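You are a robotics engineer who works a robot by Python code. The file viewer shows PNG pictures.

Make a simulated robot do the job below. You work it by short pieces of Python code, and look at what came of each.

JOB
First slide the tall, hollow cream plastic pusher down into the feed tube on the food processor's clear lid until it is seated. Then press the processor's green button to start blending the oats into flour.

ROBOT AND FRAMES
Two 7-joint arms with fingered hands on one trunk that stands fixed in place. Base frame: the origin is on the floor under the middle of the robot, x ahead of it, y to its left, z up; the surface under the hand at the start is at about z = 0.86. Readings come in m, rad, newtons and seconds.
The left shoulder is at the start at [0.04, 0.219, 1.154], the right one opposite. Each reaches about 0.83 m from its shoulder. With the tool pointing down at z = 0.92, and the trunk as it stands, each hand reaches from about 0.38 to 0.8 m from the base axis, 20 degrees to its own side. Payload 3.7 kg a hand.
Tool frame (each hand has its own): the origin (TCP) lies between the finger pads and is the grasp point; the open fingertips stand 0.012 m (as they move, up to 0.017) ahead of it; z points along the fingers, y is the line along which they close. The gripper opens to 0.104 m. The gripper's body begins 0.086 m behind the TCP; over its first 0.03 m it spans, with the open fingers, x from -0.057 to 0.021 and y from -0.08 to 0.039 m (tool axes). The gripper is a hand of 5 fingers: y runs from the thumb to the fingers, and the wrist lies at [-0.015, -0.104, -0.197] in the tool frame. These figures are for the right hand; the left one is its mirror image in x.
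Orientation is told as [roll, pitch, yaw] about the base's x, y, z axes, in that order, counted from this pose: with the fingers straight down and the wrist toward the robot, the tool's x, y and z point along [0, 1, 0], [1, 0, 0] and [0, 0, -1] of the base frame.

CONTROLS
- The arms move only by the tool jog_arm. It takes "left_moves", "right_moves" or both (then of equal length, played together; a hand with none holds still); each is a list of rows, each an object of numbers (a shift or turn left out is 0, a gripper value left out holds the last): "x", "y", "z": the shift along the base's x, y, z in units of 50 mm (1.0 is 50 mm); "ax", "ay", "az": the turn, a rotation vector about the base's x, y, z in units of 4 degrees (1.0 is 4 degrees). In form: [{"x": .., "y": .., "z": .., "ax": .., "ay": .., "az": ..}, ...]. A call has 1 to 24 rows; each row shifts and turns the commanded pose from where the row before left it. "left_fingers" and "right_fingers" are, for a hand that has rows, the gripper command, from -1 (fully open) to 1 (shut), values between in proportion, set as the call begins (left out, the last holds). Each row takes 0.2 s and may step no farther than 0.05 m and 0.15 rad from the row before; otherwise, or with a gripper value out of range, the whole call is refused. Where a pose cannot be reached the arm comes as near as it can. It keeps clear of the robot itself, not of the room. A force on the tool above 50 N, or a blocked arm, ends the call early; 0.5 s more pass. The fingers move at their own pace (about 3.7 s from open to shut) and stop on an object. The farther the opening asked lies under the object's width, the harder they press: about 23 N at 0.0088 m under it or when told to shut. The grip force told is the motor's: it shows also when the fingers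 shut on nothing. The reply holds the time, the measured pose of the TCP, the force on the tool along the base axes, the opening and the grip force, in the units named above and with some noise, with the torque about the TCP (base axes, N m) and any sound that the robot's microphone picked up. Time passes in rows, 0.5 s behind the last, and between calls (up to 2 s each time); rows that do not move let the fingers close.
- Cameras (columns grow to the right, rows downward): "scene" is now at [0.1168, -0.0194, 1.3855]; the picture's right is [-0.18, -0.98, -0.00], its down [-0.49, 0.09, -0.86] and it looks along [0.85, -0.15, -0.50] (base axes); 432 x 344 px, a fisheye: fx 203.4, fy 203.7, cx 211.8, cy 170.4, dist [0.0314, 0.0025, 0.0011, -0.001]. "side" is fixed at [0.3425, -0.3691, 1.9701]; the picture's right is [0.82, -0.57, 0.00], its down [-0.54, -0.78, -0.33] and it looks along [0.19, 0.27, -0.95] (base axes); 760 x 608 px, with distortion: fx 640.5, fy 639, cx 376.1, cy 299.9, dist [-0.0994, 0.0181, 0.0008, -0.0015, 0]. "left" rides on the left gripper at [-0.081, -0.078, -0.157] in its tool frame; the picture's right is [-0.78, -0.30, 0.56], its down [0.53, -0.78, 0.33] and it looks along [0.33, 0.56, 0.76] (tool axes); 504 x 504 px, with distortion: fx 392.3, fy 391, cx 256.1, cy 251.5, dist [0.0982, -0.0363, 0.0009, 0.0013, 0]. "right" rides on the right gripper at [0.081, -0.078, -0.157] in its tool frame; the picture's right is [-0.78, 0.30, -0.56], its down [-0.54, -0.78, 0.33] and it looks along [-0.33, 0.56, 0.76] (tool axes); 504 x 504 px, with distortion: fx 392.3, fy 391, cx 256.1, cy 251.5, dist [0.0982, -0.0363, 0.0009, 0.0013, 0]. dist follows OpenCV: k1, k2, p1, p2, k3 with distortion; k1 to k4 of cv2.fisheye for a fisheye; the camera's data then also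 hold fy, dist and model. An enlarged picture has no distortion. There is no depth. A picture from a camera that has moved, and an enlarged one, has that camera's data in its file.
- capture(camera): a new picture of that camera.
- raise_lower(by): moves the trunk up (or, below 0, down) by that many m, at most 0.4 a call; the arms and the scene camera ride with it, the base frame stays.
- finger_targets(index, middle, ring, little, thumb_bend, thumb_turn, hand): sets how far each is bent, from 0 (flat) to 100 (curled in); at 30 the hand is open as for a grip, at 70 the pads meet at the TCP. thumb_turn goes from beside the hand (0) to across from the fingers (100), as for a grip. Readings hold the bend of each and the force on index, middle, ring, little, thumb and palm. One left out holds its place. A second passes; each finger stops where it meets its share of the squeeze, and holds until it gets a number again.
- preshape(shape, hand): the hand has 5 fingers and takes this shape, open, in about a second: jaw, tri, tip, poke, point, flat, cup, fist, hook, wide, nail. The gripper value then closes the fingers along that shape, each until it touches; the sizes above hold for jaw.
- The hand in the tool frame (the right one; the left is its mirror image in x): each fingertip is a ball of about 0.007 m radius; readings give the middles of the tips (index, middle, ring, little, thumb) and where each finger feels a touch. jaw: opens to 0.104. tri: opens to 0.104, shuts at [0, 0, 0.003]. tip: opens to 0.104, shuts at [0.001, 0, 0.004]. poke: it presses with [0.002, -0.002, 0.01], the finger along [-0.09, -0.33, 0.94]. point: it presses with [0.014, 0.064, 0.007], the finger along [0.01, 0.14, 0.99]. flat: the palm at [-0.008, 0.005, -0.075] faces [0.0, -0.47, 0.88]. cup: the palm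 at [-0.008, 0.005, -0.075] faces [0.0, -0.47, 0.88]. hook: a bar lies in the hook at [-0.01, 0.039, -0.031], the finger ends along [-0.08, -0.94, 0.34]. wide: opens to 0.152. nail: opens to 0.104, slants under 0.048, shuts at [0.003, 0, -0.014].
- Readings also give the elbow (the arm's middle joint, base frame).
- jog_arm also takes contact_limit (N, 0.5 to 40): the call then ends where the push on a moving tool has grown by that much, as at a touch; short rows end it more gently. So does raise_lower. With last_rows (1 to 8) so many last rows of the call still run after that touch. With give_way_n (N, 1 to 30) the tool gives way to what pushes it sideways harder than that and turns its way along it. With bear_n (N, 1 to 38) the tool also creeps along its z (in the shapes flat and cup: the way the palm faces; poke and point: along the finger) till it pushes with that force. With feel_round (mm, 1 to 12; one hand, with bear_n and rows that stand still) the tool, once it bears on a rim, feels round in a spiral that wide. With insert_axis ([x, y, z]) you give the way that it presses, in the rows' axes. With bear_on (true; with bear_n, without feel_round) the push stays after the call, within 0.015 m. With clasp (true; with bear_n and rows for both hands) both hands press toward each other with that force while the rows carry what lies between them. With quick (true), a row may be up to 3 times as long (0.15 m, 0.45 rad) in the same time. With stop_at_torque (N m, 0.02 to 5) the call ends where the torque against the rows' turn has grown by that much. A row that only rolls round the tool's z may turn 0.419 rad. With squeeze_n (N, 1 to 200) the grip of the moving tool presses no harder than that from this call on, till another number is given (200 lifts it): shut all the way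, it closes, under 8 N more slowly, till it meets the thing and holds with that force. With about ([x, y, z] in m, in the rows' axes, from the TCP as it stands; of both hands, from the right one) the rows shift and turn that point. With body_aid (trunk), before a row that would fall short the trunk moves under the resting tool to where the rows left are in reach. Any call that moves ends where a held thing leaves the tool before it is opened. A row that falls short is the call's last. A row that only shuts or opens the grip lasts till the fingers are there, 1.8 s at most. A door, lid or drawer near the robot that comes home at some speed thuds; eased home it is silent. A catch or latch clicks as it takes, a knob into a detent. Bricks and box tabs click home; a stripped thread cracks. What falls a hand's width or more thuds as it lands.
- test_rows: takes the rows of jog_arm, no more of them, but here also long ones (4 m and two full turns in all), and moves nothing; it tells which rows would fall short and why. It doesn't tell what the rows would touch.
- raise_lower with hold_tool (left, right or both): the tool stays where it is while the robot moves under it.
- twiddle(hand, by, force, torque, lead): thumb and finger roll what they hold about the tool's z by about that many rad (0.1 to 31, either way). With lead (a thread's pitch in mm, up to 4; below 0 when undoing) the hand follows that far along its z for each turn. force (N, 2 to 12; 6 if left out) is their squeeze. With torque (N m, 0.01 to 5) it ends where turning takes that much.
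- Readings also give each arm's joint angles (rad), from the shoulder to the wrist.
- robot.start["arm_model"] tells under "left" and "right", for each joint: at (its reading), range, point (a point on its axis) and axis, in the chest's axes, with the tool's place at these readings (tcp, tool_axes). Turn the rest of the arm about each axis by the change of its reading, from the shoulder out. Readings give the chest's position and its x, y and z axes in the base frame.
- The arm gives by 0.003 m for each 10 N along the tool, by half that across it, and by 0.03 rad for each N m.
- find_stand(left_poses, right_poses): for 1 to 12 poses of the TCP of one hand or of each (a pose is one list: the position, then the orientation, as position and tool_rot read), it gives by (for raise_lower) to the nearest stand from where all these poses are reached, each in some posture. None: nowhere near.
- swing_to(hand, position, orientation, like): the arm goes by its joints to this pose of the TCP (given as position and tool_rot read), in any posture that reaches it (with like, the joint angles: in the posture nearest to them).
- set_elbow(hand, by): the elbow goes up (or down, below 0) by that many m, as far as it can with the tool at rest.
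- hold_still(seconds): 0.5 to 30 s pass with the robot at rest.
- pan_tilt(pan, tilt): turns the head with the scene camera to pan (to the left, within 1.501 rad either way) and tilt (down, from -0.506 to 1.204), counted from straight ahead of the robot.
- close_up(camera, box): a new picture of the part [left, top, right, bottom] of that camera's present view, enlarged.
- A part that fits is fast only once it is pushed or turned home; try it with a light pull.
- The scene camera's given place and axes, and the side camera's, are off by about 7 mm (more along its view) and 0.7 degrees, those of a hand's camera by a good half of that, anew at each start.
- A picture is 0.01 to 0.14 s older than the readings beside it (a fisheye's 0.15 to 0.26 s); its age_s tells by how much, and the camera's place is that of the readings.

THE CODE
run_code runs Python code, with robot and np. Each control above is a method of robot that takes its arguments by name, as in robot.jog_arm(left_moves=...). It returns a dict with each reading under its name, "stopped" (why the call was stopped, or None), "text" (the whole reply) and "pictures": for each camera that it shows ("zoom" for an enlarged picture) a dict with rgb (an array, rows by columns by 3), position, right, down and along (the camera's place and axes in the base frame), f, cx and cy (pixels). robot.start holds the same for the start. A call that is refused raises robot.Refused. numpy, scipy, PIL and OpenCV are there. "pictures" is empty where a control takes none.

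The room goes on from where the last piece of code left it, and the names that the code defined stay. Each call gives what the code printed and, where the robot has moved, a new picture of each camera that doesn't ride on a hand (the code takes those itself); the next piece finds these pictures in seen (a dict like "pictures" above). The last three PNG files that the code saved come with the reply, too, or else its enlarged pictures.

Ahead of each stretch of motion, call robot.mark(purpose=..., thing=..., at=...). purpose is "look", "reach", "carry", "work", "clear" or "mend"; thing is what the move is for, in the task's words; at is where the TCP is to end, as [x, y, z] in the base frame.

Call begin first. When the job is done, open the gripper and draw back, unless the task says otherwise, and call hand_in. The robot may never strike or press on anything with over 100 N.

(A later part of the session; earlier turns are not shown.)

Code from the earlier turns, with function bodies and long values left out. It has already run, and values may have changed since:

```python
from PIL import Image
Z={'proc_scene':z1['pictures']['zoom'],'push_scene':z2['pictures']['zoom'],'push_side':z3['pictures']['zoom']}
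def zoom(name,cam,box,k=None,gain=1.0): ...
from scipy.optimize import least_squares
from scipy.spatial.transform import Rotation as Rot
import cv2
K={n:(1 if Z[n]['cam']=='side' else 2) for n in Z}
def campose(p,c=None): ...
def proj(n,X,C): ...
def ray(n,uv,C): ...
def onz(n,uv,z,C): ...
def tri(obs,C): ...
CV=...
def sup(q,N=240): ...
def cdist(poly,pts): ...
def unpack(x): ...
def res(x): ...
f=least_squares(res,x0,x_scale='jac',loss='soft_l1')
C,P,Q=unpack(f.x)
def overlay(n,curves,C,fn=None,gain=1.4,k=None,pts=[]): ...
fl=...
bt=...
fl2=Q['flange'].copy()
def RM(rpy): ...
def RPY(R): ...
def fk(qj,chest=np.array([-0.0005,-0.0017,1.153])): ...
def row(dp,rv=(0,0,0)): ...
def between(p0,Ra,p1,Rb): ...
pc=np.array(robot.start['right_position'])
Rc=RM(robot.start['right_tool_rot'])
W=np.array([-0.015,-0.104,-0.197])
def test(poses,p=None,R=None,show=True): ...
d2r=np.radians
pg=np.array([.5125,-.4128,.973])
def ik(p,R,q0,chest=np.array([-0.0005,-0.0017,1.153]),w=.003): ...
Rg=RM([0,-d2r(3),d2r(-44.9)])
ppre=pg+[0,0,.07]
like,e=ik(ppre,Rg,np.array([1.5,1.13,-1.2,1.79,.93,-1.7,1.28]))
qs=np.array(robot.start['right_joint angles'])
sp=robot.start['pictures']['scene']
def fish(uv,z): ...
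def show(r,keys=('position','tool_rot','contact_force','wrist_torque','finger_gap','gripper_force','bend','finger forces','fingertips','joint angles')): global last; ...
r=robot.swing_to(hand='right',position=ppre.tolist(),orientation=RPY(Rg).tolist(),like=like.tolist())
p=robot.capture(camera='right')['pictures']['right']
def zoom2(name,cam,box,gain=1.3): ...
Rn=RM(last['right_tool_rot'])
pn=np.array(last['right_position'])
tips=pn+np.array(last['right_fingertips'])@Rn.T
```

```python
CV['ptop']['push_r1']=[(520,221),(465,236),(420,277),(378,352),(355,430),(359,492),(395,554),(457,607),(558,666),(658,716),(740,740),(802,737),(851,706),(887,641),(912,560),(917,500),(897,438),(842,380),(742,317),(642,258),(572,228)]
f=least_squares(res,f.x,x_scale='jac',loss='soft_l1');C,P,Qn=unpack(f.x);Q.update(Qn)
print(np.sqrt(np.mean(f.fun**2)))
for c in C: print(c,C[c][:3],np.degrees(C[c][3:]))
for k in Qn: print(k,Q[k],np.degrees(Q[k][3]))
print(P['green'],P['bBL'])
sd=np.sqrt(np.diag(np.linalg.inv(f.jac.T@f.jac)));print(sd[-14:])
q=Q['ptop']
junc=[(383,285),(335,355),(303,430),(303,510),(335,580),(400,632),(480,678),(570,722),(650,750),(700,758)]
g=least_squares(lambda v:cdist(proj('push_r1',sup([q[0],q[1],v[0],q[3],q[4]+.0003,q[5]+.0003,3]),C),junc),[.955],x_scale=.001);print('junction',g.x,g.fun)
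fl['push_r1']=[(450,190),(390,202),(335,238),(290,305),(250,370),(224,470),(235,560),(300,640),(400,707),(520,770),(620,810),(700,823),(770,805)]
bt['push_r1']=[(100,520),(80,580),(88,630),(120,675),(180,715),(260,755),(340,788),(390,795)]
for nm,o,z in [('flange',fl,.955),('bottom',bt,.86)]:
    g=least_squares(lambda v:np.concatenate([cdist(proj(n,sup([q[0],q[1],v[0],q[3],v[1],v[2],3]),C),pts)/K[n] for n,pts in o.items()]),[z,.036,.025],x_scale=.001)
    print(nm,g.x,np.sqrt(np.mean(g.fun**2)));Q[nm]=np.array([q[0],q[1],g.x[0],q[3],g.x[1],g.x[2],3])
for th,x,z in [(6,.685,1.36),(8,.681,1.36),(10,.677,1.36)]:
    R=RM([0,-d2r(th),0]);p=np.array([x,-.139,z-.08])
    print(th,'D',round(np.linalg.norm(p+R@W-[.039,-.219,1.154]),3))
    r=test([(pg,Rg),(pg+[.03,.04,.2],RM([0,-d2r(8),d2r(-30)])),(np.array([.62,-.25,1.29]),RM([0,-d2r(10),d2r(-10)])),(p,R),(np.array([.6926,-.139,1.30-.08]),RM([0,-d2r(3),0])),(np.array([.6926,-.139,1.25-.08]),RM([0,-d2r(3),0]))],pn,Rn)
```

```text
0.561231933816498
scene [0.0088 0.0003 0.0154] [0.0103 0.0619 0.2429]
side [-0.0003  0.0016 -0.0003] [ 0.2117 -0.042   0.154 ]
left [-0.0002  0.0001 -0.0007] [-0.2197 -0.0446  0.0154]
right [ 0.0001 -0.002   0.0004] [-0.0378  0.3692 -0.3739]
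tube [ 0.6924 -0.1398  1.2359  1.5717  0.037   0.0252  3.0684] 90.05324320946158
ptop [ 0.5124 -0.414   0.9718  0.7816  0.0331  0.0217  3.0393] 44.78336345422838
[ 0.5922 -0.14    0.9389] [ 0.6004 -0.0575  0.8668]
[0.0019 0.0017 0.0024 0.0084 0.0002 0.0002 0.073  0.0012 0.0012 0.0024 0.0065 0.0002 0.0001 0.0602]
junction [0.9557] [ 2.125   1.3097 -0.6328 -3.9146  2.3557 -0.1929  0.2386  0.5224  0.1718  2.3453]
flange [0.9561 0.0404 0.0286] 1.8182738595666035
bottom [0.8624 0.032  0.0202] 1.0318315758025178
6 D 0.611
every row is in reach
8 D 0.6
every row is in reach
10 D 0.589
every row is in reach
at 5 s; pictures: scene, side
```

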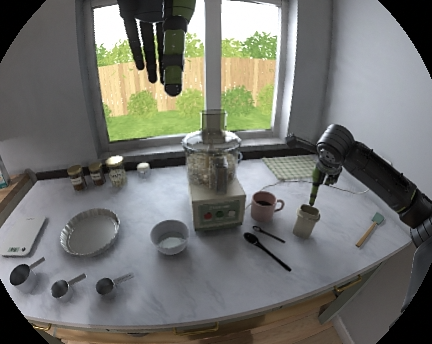

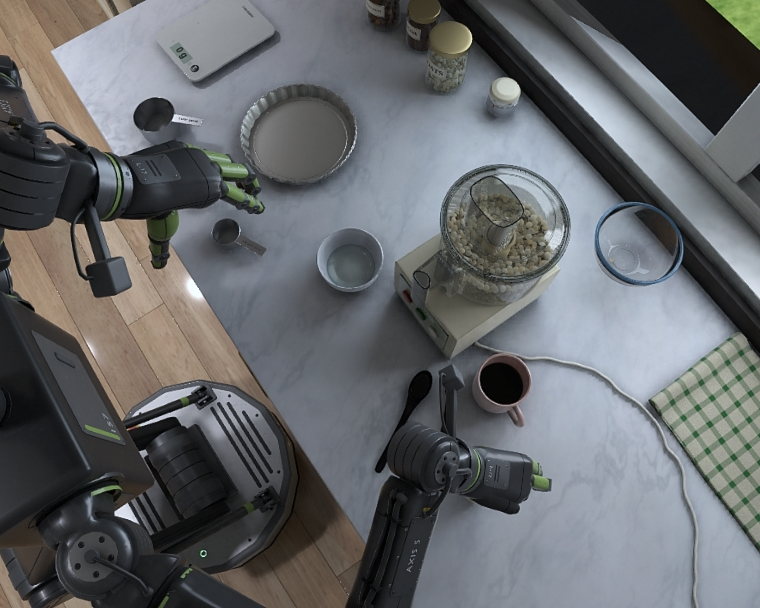

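```python
from scipy.spatial.transform import Slerp
def cur(): return np.array(last['right_position']),RM(last['right_tool_rot'])
cmd=[ppre.copy(),Rg.copy()]
def line(p1,R1,n,ease=True,start=None):
    p0,Ra=start or cmd
    t=np.linspace(0,1,n+1)[1:]
    if ease: t=.35*t+.65*(3*t**2-2*t**3)
    rv=Rot.from_matrix(R1@Ra.T).as_rotvec()
    return [(p0+(np.array(p1)-p0)*s,Rot.from_rotvec(rv*s).as_matrix()@Ra) for s in t]
def rows_of(poses):
    p,R=cmd;rows=[]
    for p1,R1 in poses: rows.append(between(p,R,p1,R1));p,R=np.array(p1),R1
    return rows
def go(poses,**kw):
    r=robot.jog_arm(right_moves=rows_of(poses),**kw);show(r)
    if r['stopped']: cmd[:]=cur()
    else: cmd[:]=[np.array(poses[-1][0]),poses[-1][1]]
    print('  cmd',cmd[0],np.degrees(RPY(cmd[1])))
    return r
Rg=RM([0,-d2r(4),d2r(-45.1)])
pg=np.array([.5123,-.414,.9645])-Rg@[0,0,.0095];print(pg)
robot.mark(purpose='reach',thing='cream plastic pusher',at=pg.tolist())
r=go(line(pg,Rg,7),right_fingers=-0.27)
zoom2('push_r2','right',[120,220,330,430])
overlay('push_r2',[sup(Q['ptop']),sup(Q['flange']),sup(Q['bottom'])],C,gain=1.2,pts=(cur()[0]+np.array(last['right_fingertips'])@cur()[1].T)[[0,1,4]],fn='push_r2.png')
zoom2('hand_s2','scene',[285,185,340,240]);
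```

```text
[ 0.5118 -0.4135  0.974 ]
t 7.0 stopped None chest [0.0011, -0.0015, 1.1538] [-0.391, 0.081]
  position [0.5105, -0.4135, 0.9747]
  tool_rot [0.004, -0.068, -0.784]
  contact_force [0.5, 0.0, 0.3]
  wrist_torque [-0.03, -0.02, 0.01]
  finger_gap 0.0663
  gripper_force 0.1
  bend [45.0, 44.0, 95.0, 96.0, 45.0, 99.0]
  finger forces [0.0, 0.0, 0.1, 0.0, 0.1, 0.1]
  fingertips [[0.0092, 0.04, 0.0043], [-0.0096, 0.0407, 0.0045], [-0.0255, -0.0075, -0.0552], [-0.0358, -0.007, -0.0618], [-0.0003, -0.0414, 0.003]]
  joint angles [1.295, 1.173, -1.187, 1.871, 0.796, -1.609, 1.388]
  + right joints allow a turn about the tool's z of [2.094, -3.665]
  cmd [ 0.5118 -0.4135  0.974 ] [ -0.   -4.  -45.1]
push_r2 949.3 326.0 77.6 (504, 504, 3) shown x 2
hand_s2 1156.8 -434.3 -62.2 (432, 432, 3) shown x 2
at 7 s; pictures: scene, side, push_r2.png, hand_s2.png
```

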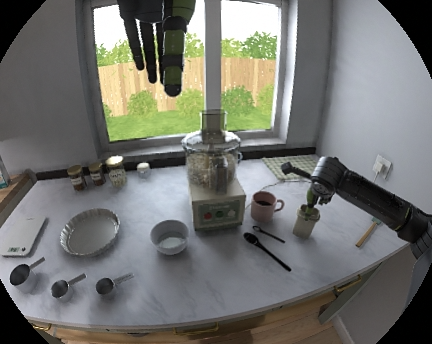

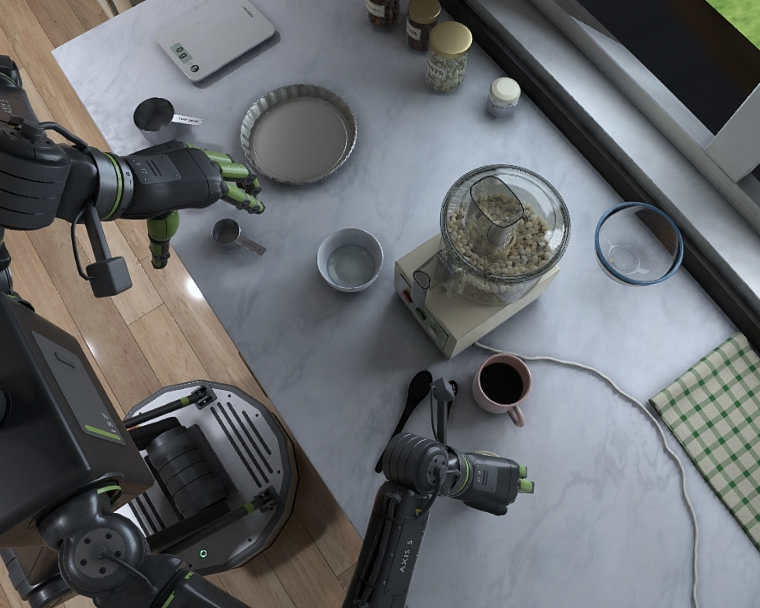

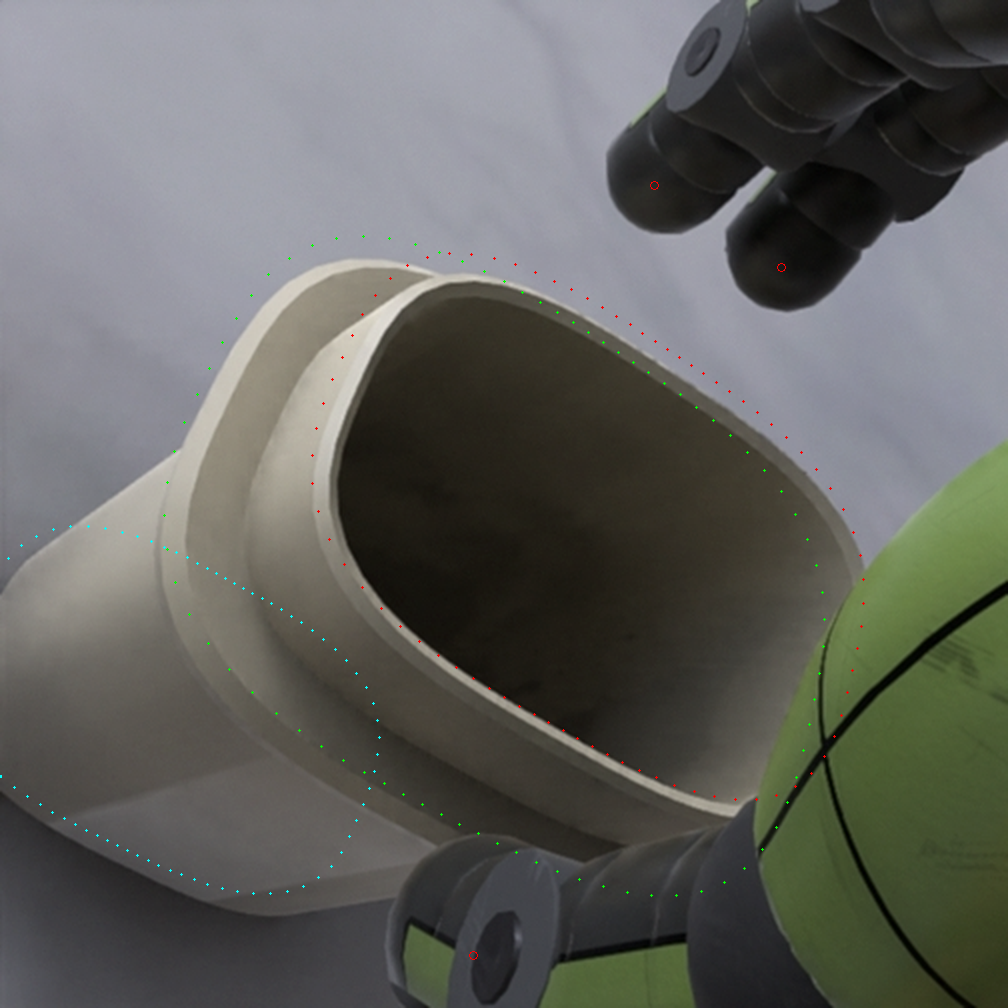

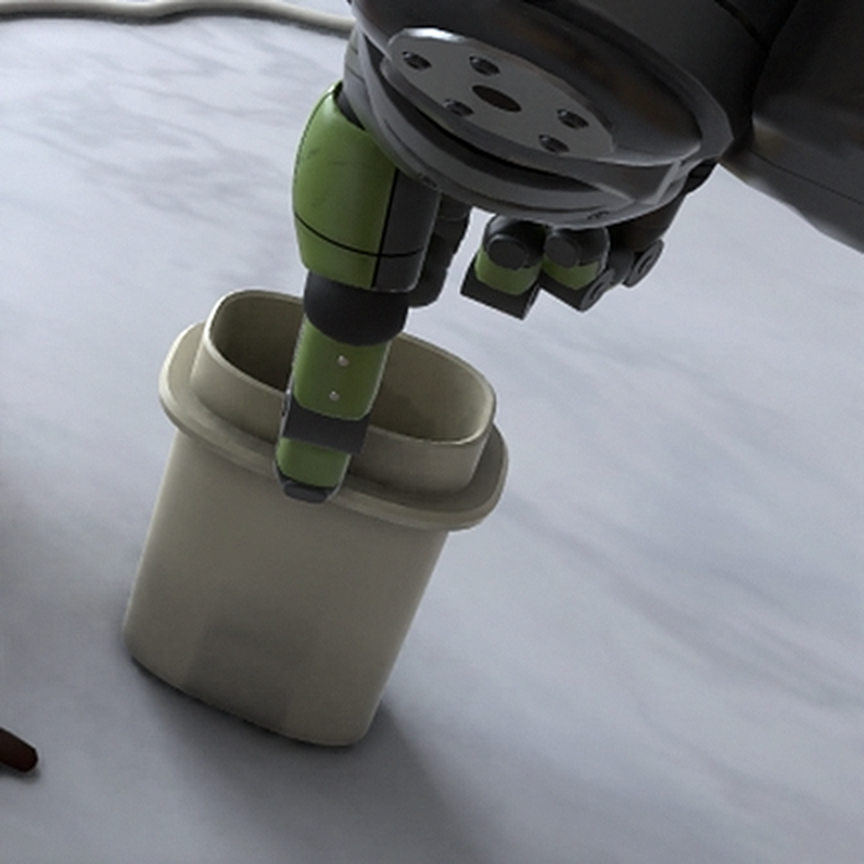

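```python
for i in range(3):
    r=robot.capture(camera='right');p=r['pictures']['right'];o,R=campose(p);print(list(r.keys()),o,p['along'])
pn,Rn=cur();print(Rn.T@(o-pn),Rn.T@R)
o,R=campose(robot.start['pictures']['right']);print(Rc.T@(o-pc),Rc.T@R)
top2=[(470,276),(425,288),(385,325),(345,400),(323,470),(324,540),(355,600),(410,650),(500,712),(600,768),(680,806),(730,814),(860,580),(842,525),(790,460),(700,390),(600,326),(530,288)]
junc2=[(325,346),(280,420),(250,500),(250,575),(285,655),(360,722),(450,780),(540,828)]
bot2=[(0,795),(60,828),(130,866),(200,901),(265,915)]
def fitp(v):
    x,y,z,yaw=v
    return np.r_[cdist(proj('push_r2',sup([x,y,z,yaw,q[4],q[5],q[6]]),C),top2),cdist(proj('push_r2',sup([x,y,z-.016,yaw,q[4]+.0003,q[5]+.0003,3]),C),junc2),cdist(proj('push_r2',sup([x,y,z-.1094,yaw,.032,.0202,3]),C),bot2)]
g=least_squares(fitp,q[:4],x_scale=[.001,.001,.001,.01]);print(g.x,np.degrees(g.x[3]),np.sqrt(np.mean(g.fun**2)))
print('in tool',Rn.T@(g.x[:3]-pn))
print('tips',pn+np.array(last['right_fingertips'])@Rn.T)
overlay('hand_s2',[sup(Q['ptop'])],C,pts=(pn+np.array(last['right_fingertips'])@Rn.T)[[0,1,2,3,4]],fn='hand_s2.png')
```

```text
['stopped', 'text', 'taken', 'pictures'] [ 0.5062 -0.2935  1.1262] [ 0.1939 -0.663  -0.723 ]
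['stopped', 'text', 'taken', 'pictures'] [ 0.5062 -0.2935  1.1262] [ 0.1939 -0.663  -0.723 ]
['stopped', 'text', 'taken', 'pictures'] [ 0.5062 -0.2935  1.1262] [ 0.1939 -0.663  -0.723 ]
[ 0.0826 -0.0773 -0.1568] [[-0.7756 -0.5346 -0.3356]
 [ 0.2958 -0.7775  0.5549]
 [-0.5576  0.3311  0.7612]]
[ 0.0806 -0.077  -0.1569] [[-0.7768 -0.5345 -0.333 ]
 [ 0.2957 -0.7765  0.5564]
 [-0.556   0.3338  0.7612]]
[ 0.5097 -0.4142  0.971   0.7837] 44.90142204716878 4.813384613021977
in tool [-0.001  -0.0003  0.0036]
tips [[ 0.5455 -0.4354  0.9732]
 [ 0.5327 -0.4492  0.9729]
 [ 0.4844 -0.4238  1.0292]
 [ 0.4771 -0.4311  1.0357]
 [ 0.4812 -0.3847  0.9689]]
at 7 s; pictures: hand_s2.png
```

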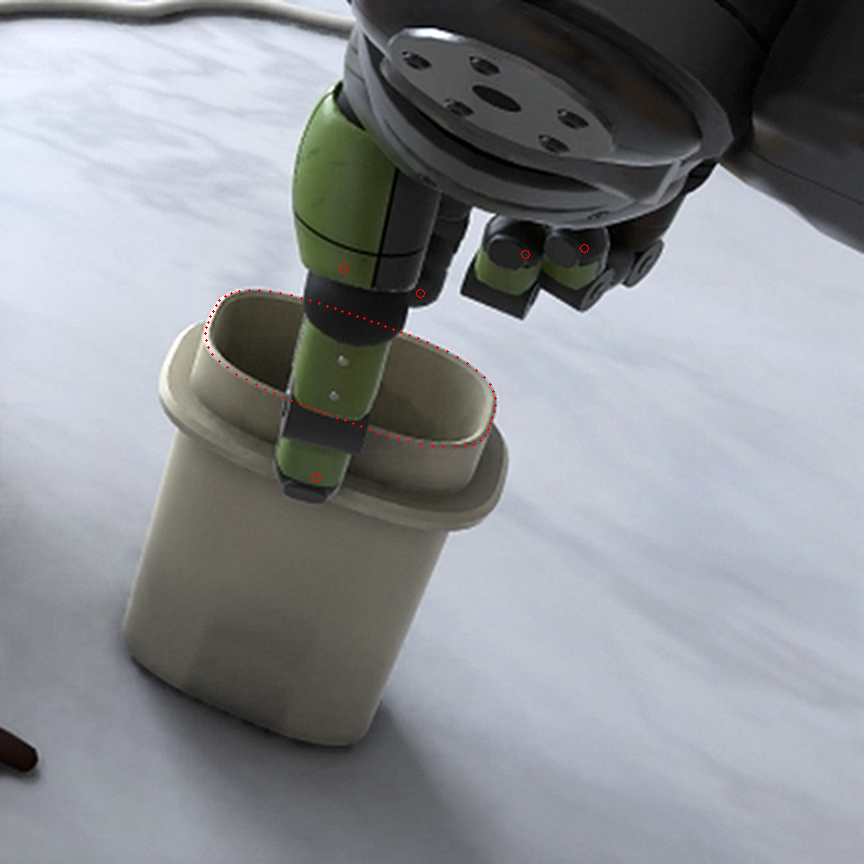

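```python
pg2=pg+Rg@[-.002,-.0005,0]+[0,0,-.0062]
robot.mark(purpose='reach',thing='cream plastic pusher',at=pg2.tolist())
r=go([(pg2,Rg)]*6,right_fingers=1.0,squeeze_n=13)
print(r['text'])
zoom2('push_r3','right',[100,220,330,450])
zoom2('hand_s3','scene',[285,185,340,240]);
```

```text
t 8.7 stopped None chest [0.0011, -0.0016, 1.1538] [-0.391, 0.081]
  position [0.5092, -0.4149, 0.9683]
  tool_rot [0.003, -0.067, -0.785]
  contact_force [-0.6, -0.2, 0.9]
  wrist_torque [0.04, 0.04, -0.03]
  finger_gap 0.0386
  gripper_force 12.8
  bend [56.0, 56.0, 97.0, 98.0, 55.0, 100.0]
  finger forces [5.4, 5.2, 0.0, 0.0, 11.2, 0.0]
  fingertips [[0.009, 0.0251, 0.0037], [-0.0086, 0.025, 0.0044], [-0.0245, -0.0075, -0.058], [-0.0361, -0.0078, -0.0638], [0.0006, -0.0288, 0.003]]
  joint angles [1.281, 1.18, -1.19, 1.876, 0.789, -1.597, 1.395]
  + left_mean force [-0.21, -0.27, -0.23]
  + right_mean force [0.15, 0.07, 0.23]
  + right_touch [[0.0079, 0.0198, 0.0039], [-0.0089, 0.0195, 0.0033], None, None, [-0.001, -0.0244, 0.0035]]
  + right joints allow a turn about the tool's z of [2.094, -3.665]
  cmd [ 0.5101 -0.4146  0.9677] [ -0.   -4.  -45.1]
time: 8.7
left_position: [0.3609, -0.0274, 1.3558]
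left_tool_rot: [0.002, 0.0, 0.0]
left_contact_force: [0.7, 1.0, -0.3]
left_mean force: [-0.21, -0.27, -0.23]
left_wrist_torque: [-0.03, 0.02, 0.03]
left_finger_gap: 0.1037
left_gripper_force: 0.1
left_shape: jaw
left_bend: [30.0, 30.0, 30.0, 30.0, 30.0, 97.0]
left_finger forces: [0.1, 0.0, 0.1, 0.0, 0.0, 0.1]
left_fingertips: [[-0.0065, 0.0572, 0.0027], [0.0118, 0.0594, 0.0042], [0.0284, 0.0603, -0.0001], [0.0425, 0.0569, -0.0199], [0.0003, -0.0582, 0.002]]
left_joint angles: [2.499, 0.138, -1.339, 1.306, 1.784, -1.899, 1.236]
left_elbow: [0.2278, 0.2417, 1.4113]
right_position: [0.5092, -0.4149, 0.9683]
right_tool_rot: [0.003, -0.067, -0.785]
right_contact_force: [-0.6, -0.2, 0.9]
right_mean force: [0.15, 0.07, 0.23]
right_wrist_torque: [0.04, 0.04, -0.03]
right_finger_gap: 0.0386
right_gripper_force: 12.8
right_shape: tri
right_bend: [56.0, 56.0, 97.0, 98.0, 55.0, 100.0]
right_finger forces: [5.4, 5.2, 0.0, 0.0, 11.2, 0.0]
right_fingertips: [[0.009, 0.0251, 0.0037], [-0.0086, 0.025, 0.0044], [-0.0245, -0.0075, -0.058], [-0.0361, -0.0078, -0.0638], [0.0006, -0.0288, 0.003]]
right_touch: [[0.0079, 0.0198, 0.0039], [-0.0089, 0.0195, 0.0033], -, -, [-0.001, -0.0244, 0.0035]]
right_joint angles: [1.281, 1.18, -1.19, 1.876, 0.789, -1.597, 1.395]
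right_elbow: [0.1757, -0.5043, 1.1205]
right joints allow a turn about the tool's z of: [2.094, -3.665]
trunk travel left (down, up): [-0.391, 0.081]
chest position: [0.0011, -0.0016, 1.1538]
chest axes: [[1.0, 0.0, -0.0015], [0.0, 1.0, 0.0019], [0.0015, -0.0019, 1.0]]
head pan, tilt: [-0.18, 0.525]
push_r3 868.8 341.1 71.4 (504, 504, 3) shown x 2
hand_s3 1156.8 -434.3 -62.2 (432, 432, 3) shown x 2
at 9 s; pictures: scene, side, push_r3.png, hand_s3.png
```

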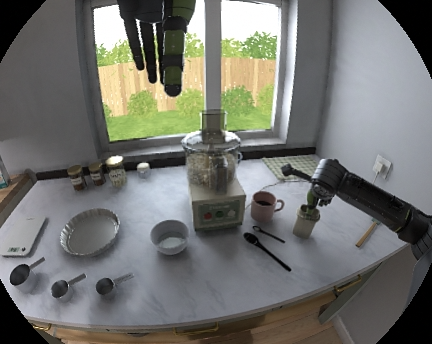

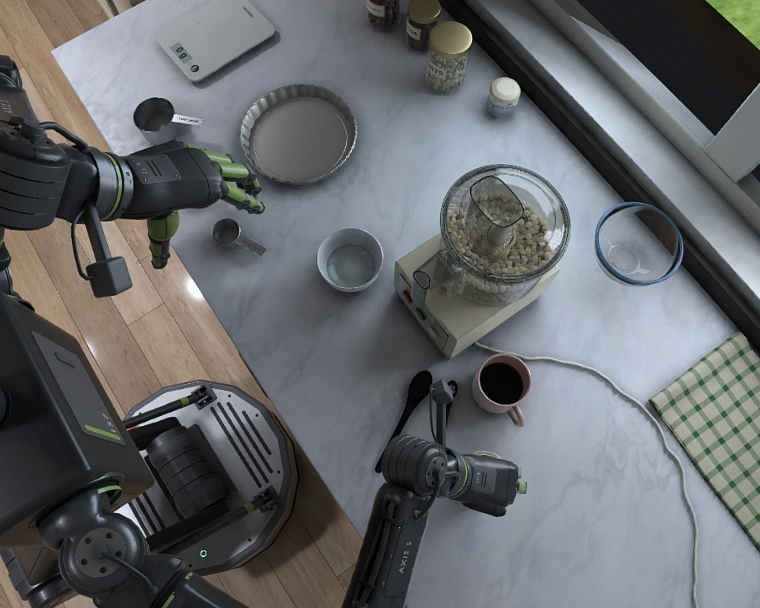

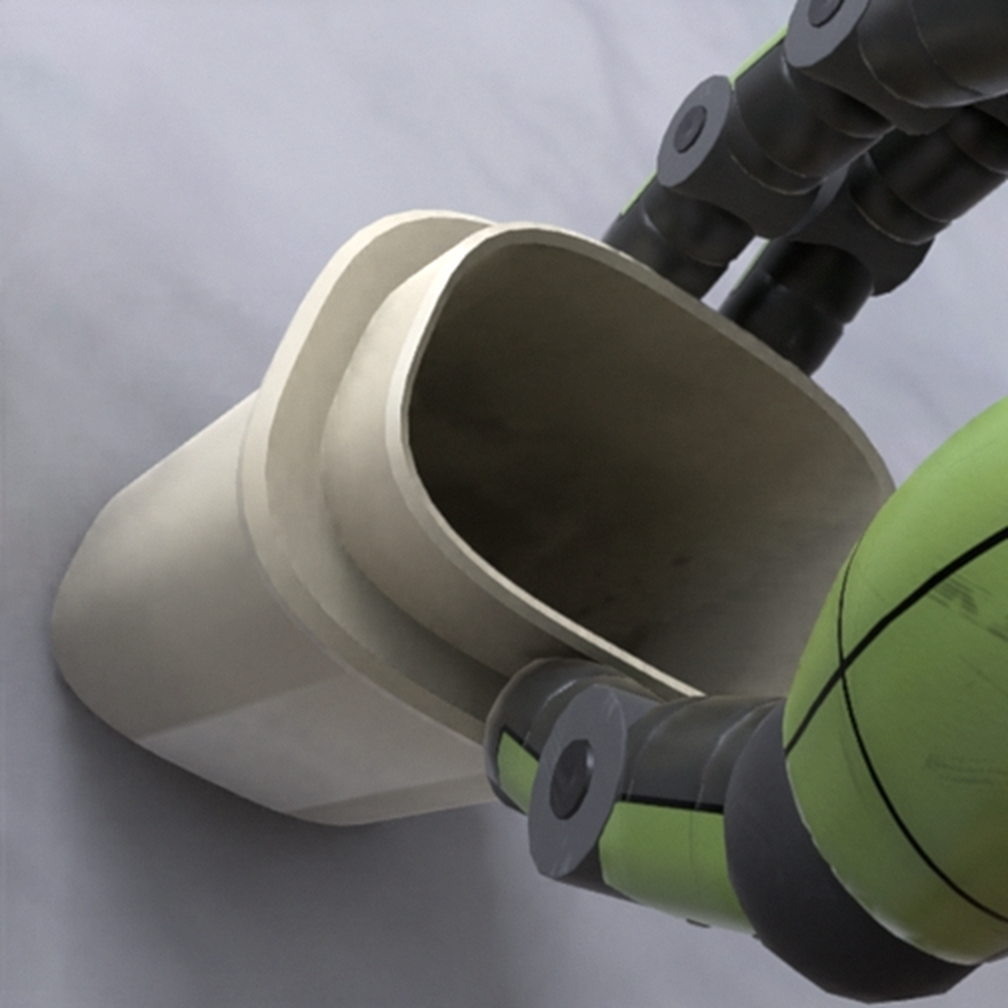

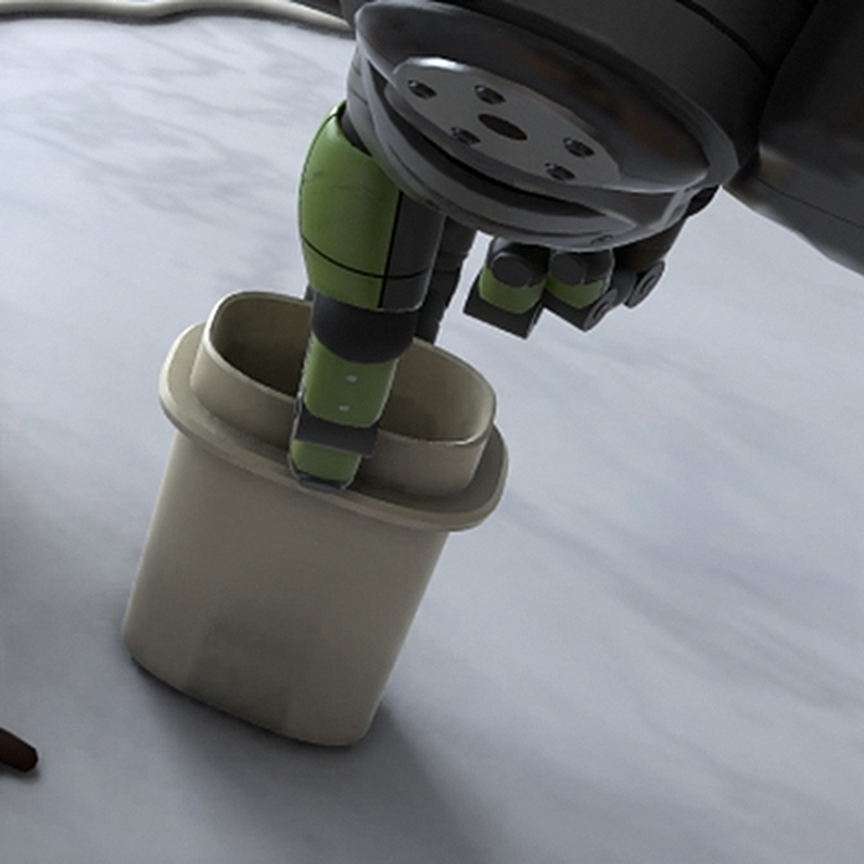

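```python
robot.mark(purpose='carry',thing='cream plastic pusher',at=[0.680,-0.140,1.355])
r=robot.raise_lower(by=0.08);show(r);print(r['chest axes'])
cmd[0]=cmd[0]+[0,0,.08]
zoom2('push_r4','right',[100,220,330,450]);
```

```text
t 10.2 stopped None chest [0.0031, -0.0026, 1.2324] [-0.471, 0.001]
  position [0.5101, -0.4153, 1.0475]
  tool_rot [0.001, -0.068, -0.786]
  contact_force [-0.2, 0.1, -1.7]
  wrist_torque [-0.01, 0.03, 0.01]
  finger_gap 0.0378
  gripper_force 13.0
  bend [57.0, 57.0, 100.0, 100.0, 55.0, 100.0]
  finger forces [6.0, 6.0, 0.0, 0.1, 12.5, 0.0]
  fingertips [[0.0088, 0.0245, 0.0037], [-0.0089, 0.0243, 0.0042], [-0.025, -0.0057, -0.0657], [-0.0366, -0.005, -0.0707], [0.0006, -0.0288, 0.003]]
  joint angles [1.302, 1.187, -1.22, 1.881, 0.796, -1.59, 1.405]
  + right_touch [[0.0096, 0.0194, 0.0042], [-0.0081, 0.02, 0.0029], None, None, [0.0008, -0.0239, 0.0033]]
[[1.0, 0.0, -0.0023], [0.0, 1.0, 0.0019], [0.0023, -0.0019, 1.0]]
push_r4 868.8 341.1 71.4 (504, 504, 3) shown x 2
at 10 s; pictures: scene, side, push_r4.png
```

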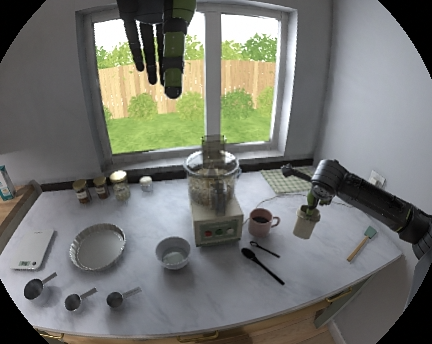

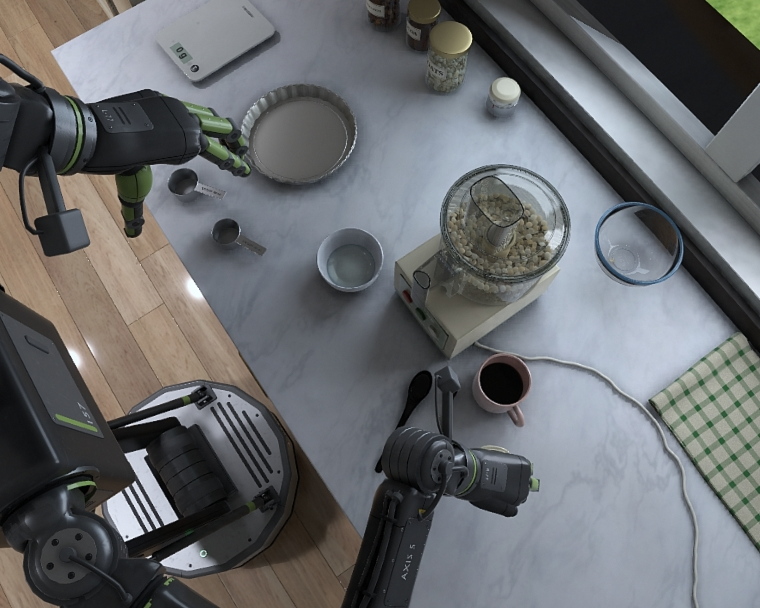

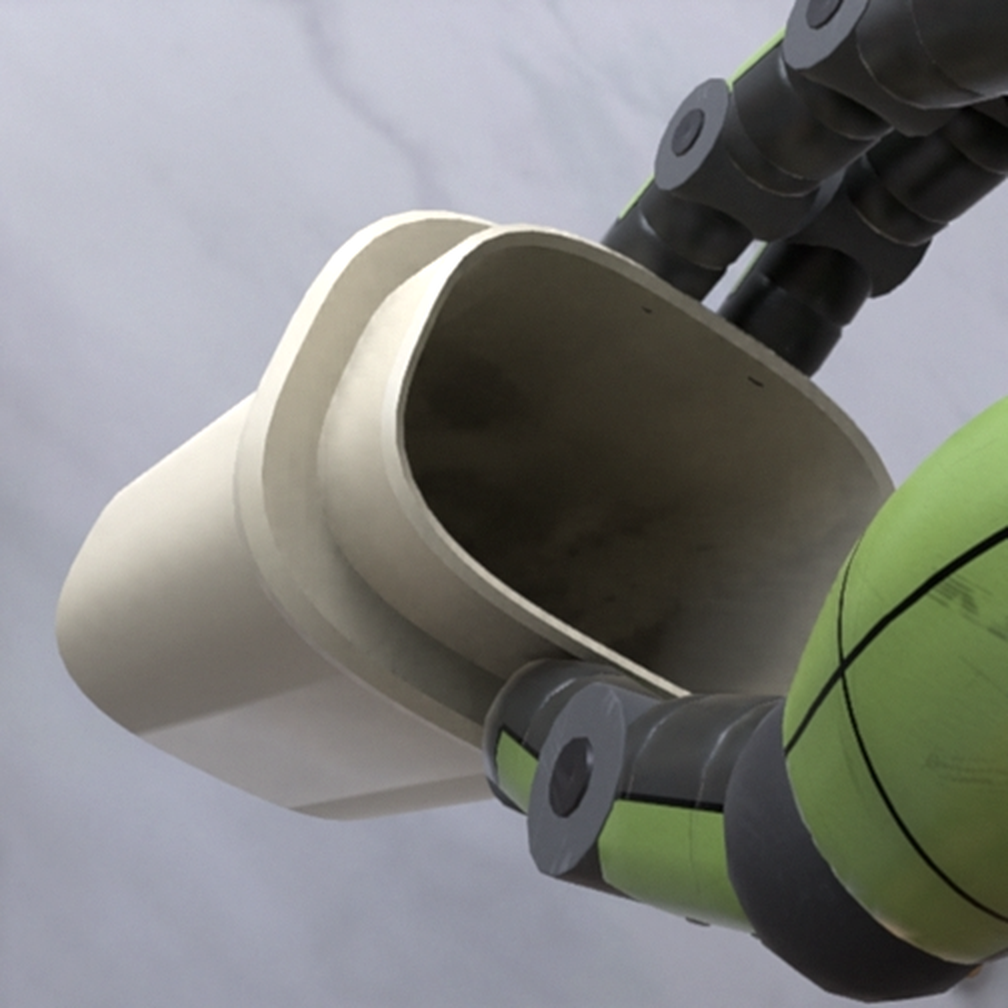

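```python
Rtc=np.array([[-0.7765,-0.5345,-0.3335],[0.2957,-0.777,0.556],[-0.5565,0.333,0.7612]]);ptc=np.array([.081,-.0778,-.157])
def intool(n):
    p=dict(Z[n]);p.update(position=ptc,right=Rtc[:,0],down=Rtc[:,1],along=Rtc[:,2]);Z[n+'T']=p;K[n+'T']=K[n];return n+'T'
HP=.1094
M={'top':sup([0,0,0,0,q[4],q[5],q[6]]),'junc':sup([0,0,-.016,0,q[4]+.0003,q[5]+.0003,3]),'fl':sup([0,0,-.0165,0,.0404,.0286,3]),'bot':sup([0,0,-HP,0,.032,.0202,3])}
Rtp0=np.diag([1,-1,-1.])
def fit_hand(n,obs,v0=np.array([0,-.002,-.003,0,0,0])):
    nt=intool(n)
    def r(v):
        R=Rot.from_rotvec(v[3:]).as_matrix()@Rtp0
        return np.concatenate([cdist(proj(nt,v[:3]+M[k]@R.T,C),pts) for k,pts in obs.items()])
    g=least_squares(r,v0,x_scale=[.001]*3+[.01]*3)
    print(g.x[:3],np.degrees(g.x[3:]),'rms',np.sqrt(np.mean(g.fun**2)))
    return g.x[:3],Rot.from_rotvec(g.x[3:]).as_matrix()@Rtp0
obs4=dict(top=[(520,226),(480,236),(445,270),(410,335),(392,410),(395,475),(425,535),(480,585),(560,637),(650,686),(890,485),(865,432),(810,378),(720,314),(640,262),(580,236)],
 bot=[(100,513),(70,575),(56,620),(62,665),(90,705),(150,743),(220,777),(290,808),(340,820)],
 junc=[(388,295),(350,355),(321,430),(322,505),(355,575),(420,630),(490,673)])
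ptp,Rtp=fit_hand('push_r4',obs4)
print('bottom in tool',ptp+Rtp@[0,0,-HP])
overlay('push_r4T',[ptp+M[k]@Rtp.T for k in M],C,gain=1.0)
T=Q['tube'][:3].copy();Ty=Q['tube'][3]
def tool_for(depth,beta,T=None):
    # pusher bottom 'depth' below rim; top leaned toward robot by beta; axis centred at mid engagement
    T=Q['tube'][:3] if T is None else T
    Rp=Rot.from_euler('y',-d2r(beta)).as_matrix()@Rot.from_euler('z',Ty).as_matrix()
    piv=T-[0,0,max(depth,0)/2]
    top=piv+Rp@[0,0,HP-depth+max(depth,0)/2]
    R=Rp@Rtp.T
    return top-R@ptp,R
SH=np.array(last['chest position'])+[.0392,-.2174,.001]
for d,b in [(-.014,4.5),(0,4),(.01,3.3),(.02,2.4),(.03,1.5),(.04,.7),(.05,0),(.088,0)]:
    p,R=tool_for(d,b);print(d,b,p,np.degrees(RPY(R)),'D',np.linalg.norm(p+R@W-SH))
ph,Rh=tool_for(-.015,4.5)
def bez(Ps,R1,n):
    Ps=[np.array(p) for p in [cmd[0]]+Ps];t=np.linspace(0,1,n+1)[1:];t=.3*t+.7*(3*t**2-2*t**3)
    rv=Rot.from_matrix(R1@cmd[1].T).as_rotvec();out=[]
    for s in t:
        A=Ps
        while len(A)>1: A=[a*(1-s)+b*s for a,b in zip(A,A[1:])]
        out.append((A[0],Rot.from_rotvec(rv*s).as_matrix()@cmd[1]))
    return out
path=bez([[.525,-.39,1.24],[.60,-.24,1.41],ph],Rh,18)
TS=sup(Q['tube'])
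for p,R in path:
    B=p+(ptp+M['bot']@Rtp.T)@R.T
    print(p,'low',B[:,2].min().round(3),'dist',np.linalg.norm(B[::4,None]-TS[None,::4],axis=2).min().round(3),'D',np.linalg.norm(p+R@W-SH).round(3))
print(max(np.linalg.norm([w['x'],w['y'],w['z']]) for w in rows_of(path)))
print(robot.test_rows(right_moves=rows_of(path+[tool_for(.02,2.4),tool_for(.05,0),tool_for(.095,0)]))['text'])
```

```text
[-0.0001  0.0001 -0.0025] [ 3.2606 -0.4165 -0.5185] rms 1.8130290093759278
bottom in tool [-0.0009 -0.0061  0.1067]
-0.014 4.5 [ 0.6829 -0.1397  1.3564] [ 0.4695 -7.7585 -0.4813] D 0.598012289112669
0 4 [ 0.6849 -0.1397  1.3425] [ 0.4653 -7.2585 -0.4808] D 0.5947481130638644
0.01 3.3 [ 0.6865 -0.1397  1.3326] [ 0.4594 -6.5585 -0.48  ] D 0.5940351883774866
0.02 2.4 [ 0.6883 -0.1397  1.3227] [ 0.4518 -5.6586 -0.4792] D 0.5944234949813709
0.03 1.5 [ 0.69   -0.1397  1.3128] [ 0.4443 -4.7586 -0.4786] D 0.594809732148197
0.04 0.7 [ 0.6913 -0.1397  1.3028] [ 0.4376 -3.9586 -0.478 ] D 0.59467375788908
0.05 0 [ 0.6924 -0.1397  1.2928] [ 0.4317 -3.2587 -0.4777] D 0.5940394759954608
0.088 0 [ 0.6924 -0.1397  1.2548] [ 0.4317 -3.2587 -0.4777] D 0.5790713617587852
[ 0.5112 -0.4127  1.0609] low 0.954 dist 0.383 D 0.393
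[ 0.5132 -0.4092  1.0806] low 0.973 dist 0.366 D 0.394
[ 0.5164 -0.4034  1.1056] low 0.998 dist 0.344 D 0.397
[ 0.5211 -0.3948  1.1348] low 1.027 dist 0.317 D 0.402
[ 0.5275 -0.383   1.1669] low 1.06 dist 0.286 D 0.411
[ 0.5358 -0.3679  1.2003] low 1.093 dist 0.252 D 0.424
[ 0.5459 -0.3497  1.2337] low 1.126 dist 0.216 D 0.44
[ 0.5577 -0.3286  1.2655] low 1.158 dist 0.179 D 0.459
[ 0.571  -0.3055  1.2944] low 1.187 dist 0.144 D 0.48
[ 0.5854 -0.2811  1.3192] low 1.211 dist 0.109 D 0.501
[ 0.6006 -0.2564  1.339 ] low 1.231 dist 0.078 D 0.521
[ 0.6159 -0.2323  1.3534] low 1.245 dist 0.051 D 0.54
[ 0.6309 -0.2096  1.3624] low 1.254 dist 0.031 D 0.556
[ 0.6451 -0.1892  1.3666] low 1.259 dist 0.025 D 0.57
[ 0.6578 -0.1717  1.3668] low 1.259 dist 0.024 D 0.581
[ 0.6687 -0.1574  1.3643] low 1.256 dist 0.021 D 0.589
[ 0.6772 -0.1466  1.3607] low 1.253 dist 0.017 D 0.595
[ 0.6828 -0.1397  1.3574] low 1.249 dist 0.014 D 0.598
0.7982784044649996
every row is in reach
right fingertips at the last pose, as now bent (base frame): [[0.716, -0.131, 1.246], [0.716, -0.149, 1.245], [0.683, -0.165, 1.313], [0.682, -0.177, 1.318], [0.663, -0.14, 1.243]]
at 10 s; pictures: scene, side, o_push_r4T.png
```

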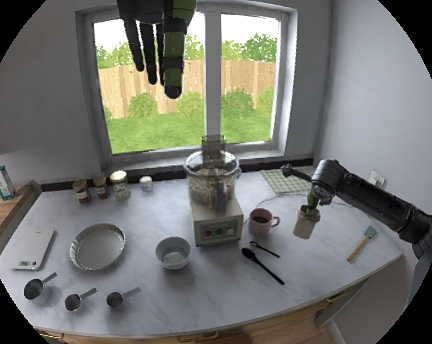

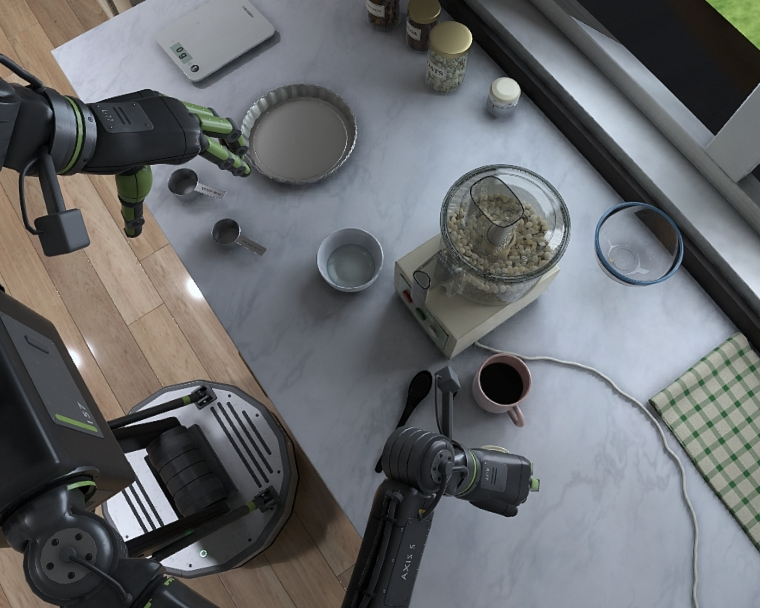

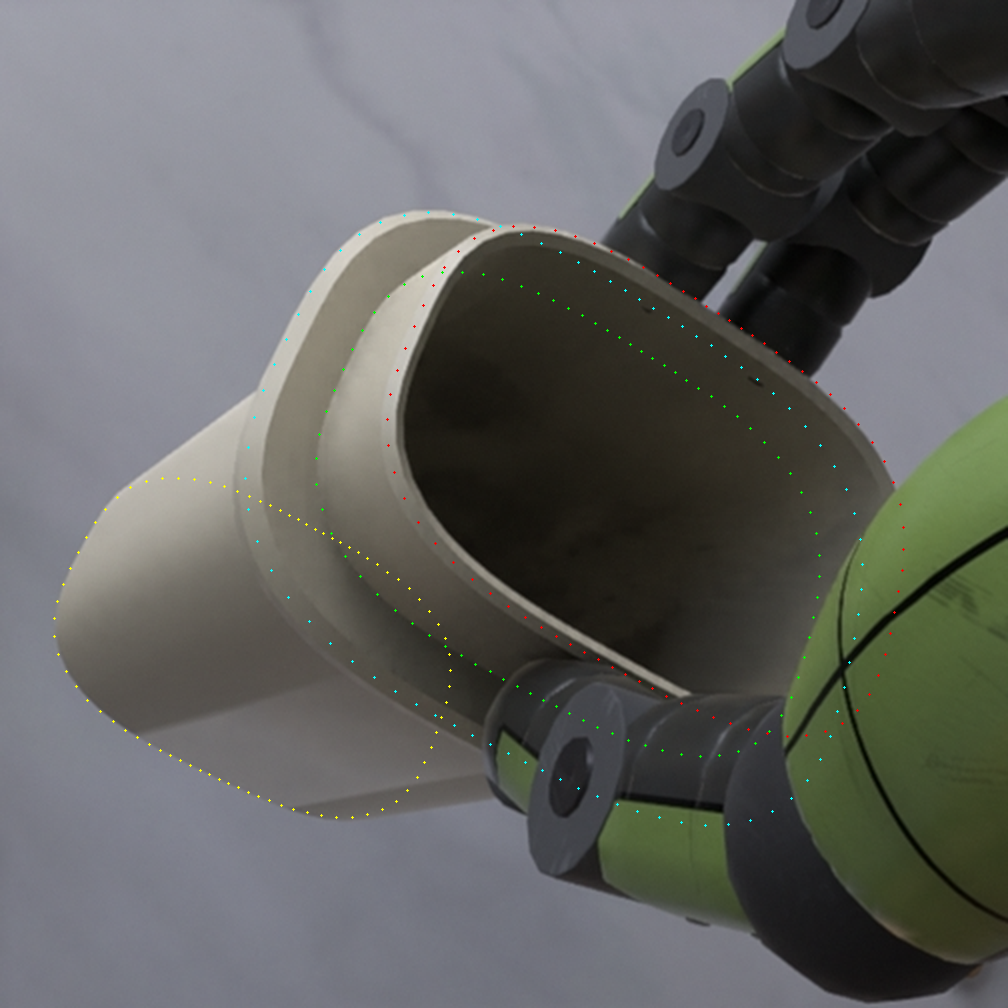

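```python
robot.mark(purpose='carry',thing='cream plastic pusher',at=ph.tolist())
r=go(path)
zoom2('push_r5','right',[100,220,330,450]);
zoom2('tube_r5','right',[80,305,220,445]);
zoom2('tube_s5','scene',[189,108,239,158]);
```

```text
t 14.8 stopped None chest [0.0047, -0.0006, 1.2333] [-0.471, 0.001]
  position [0.6824, -0.1383, 1.3586]
  tool_rot [0.003, -0.141, -0.009]
  contact_force [-0.2, -0.3, -1.2]
  wrist_torque [0.03, -0.02, -0.04]
  finger_gap 0.0372
  gripper_force 12.8
  bend [57.0, 57.0, 100.0, 100.0, 55.0, 100.0]
  finger forces [6.1, 5.9, 0.0, 0.0, 12.6, 0.0]
  fingertips [[0.0088, 0.0245, 0.0037], [-0.0106, 0.0241, 0.0037], [-0.0251, -0.0047, -0.0647], [-0.0366, -0.005, -0.0707], [0.0008, -0.0295, 0.003]]
  joint angles [1.981, 0.131, -1.063, 0.579, 0.99, -1.492, 0.384]
  + right_touch [[0.0079, 0.0201, 0.0036], [-0.0091, 0.0189, 0.0039], None, None, [0.0, -0.0231, 0.0039]]
  + right joints allow a turn about the tool's z of [0.349, -0.349]
  cmd [ 0.6828 -0.1397  1.3574] [ 0.4695 -7.7585 -0.4813]
push_r5 868.8 341.1 71.4 (504, 504, 3) shown x 2
tube_r5 1437.0 633.6 -192.3 (504, 504, 3) shown x 2
tube_s5 1611.6 197.4 520.7 (432, 432, 3) shown x 2
at 15 s; pictures: scene, side, push_r5.png, tube_r5.png, tube_s5.png
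```

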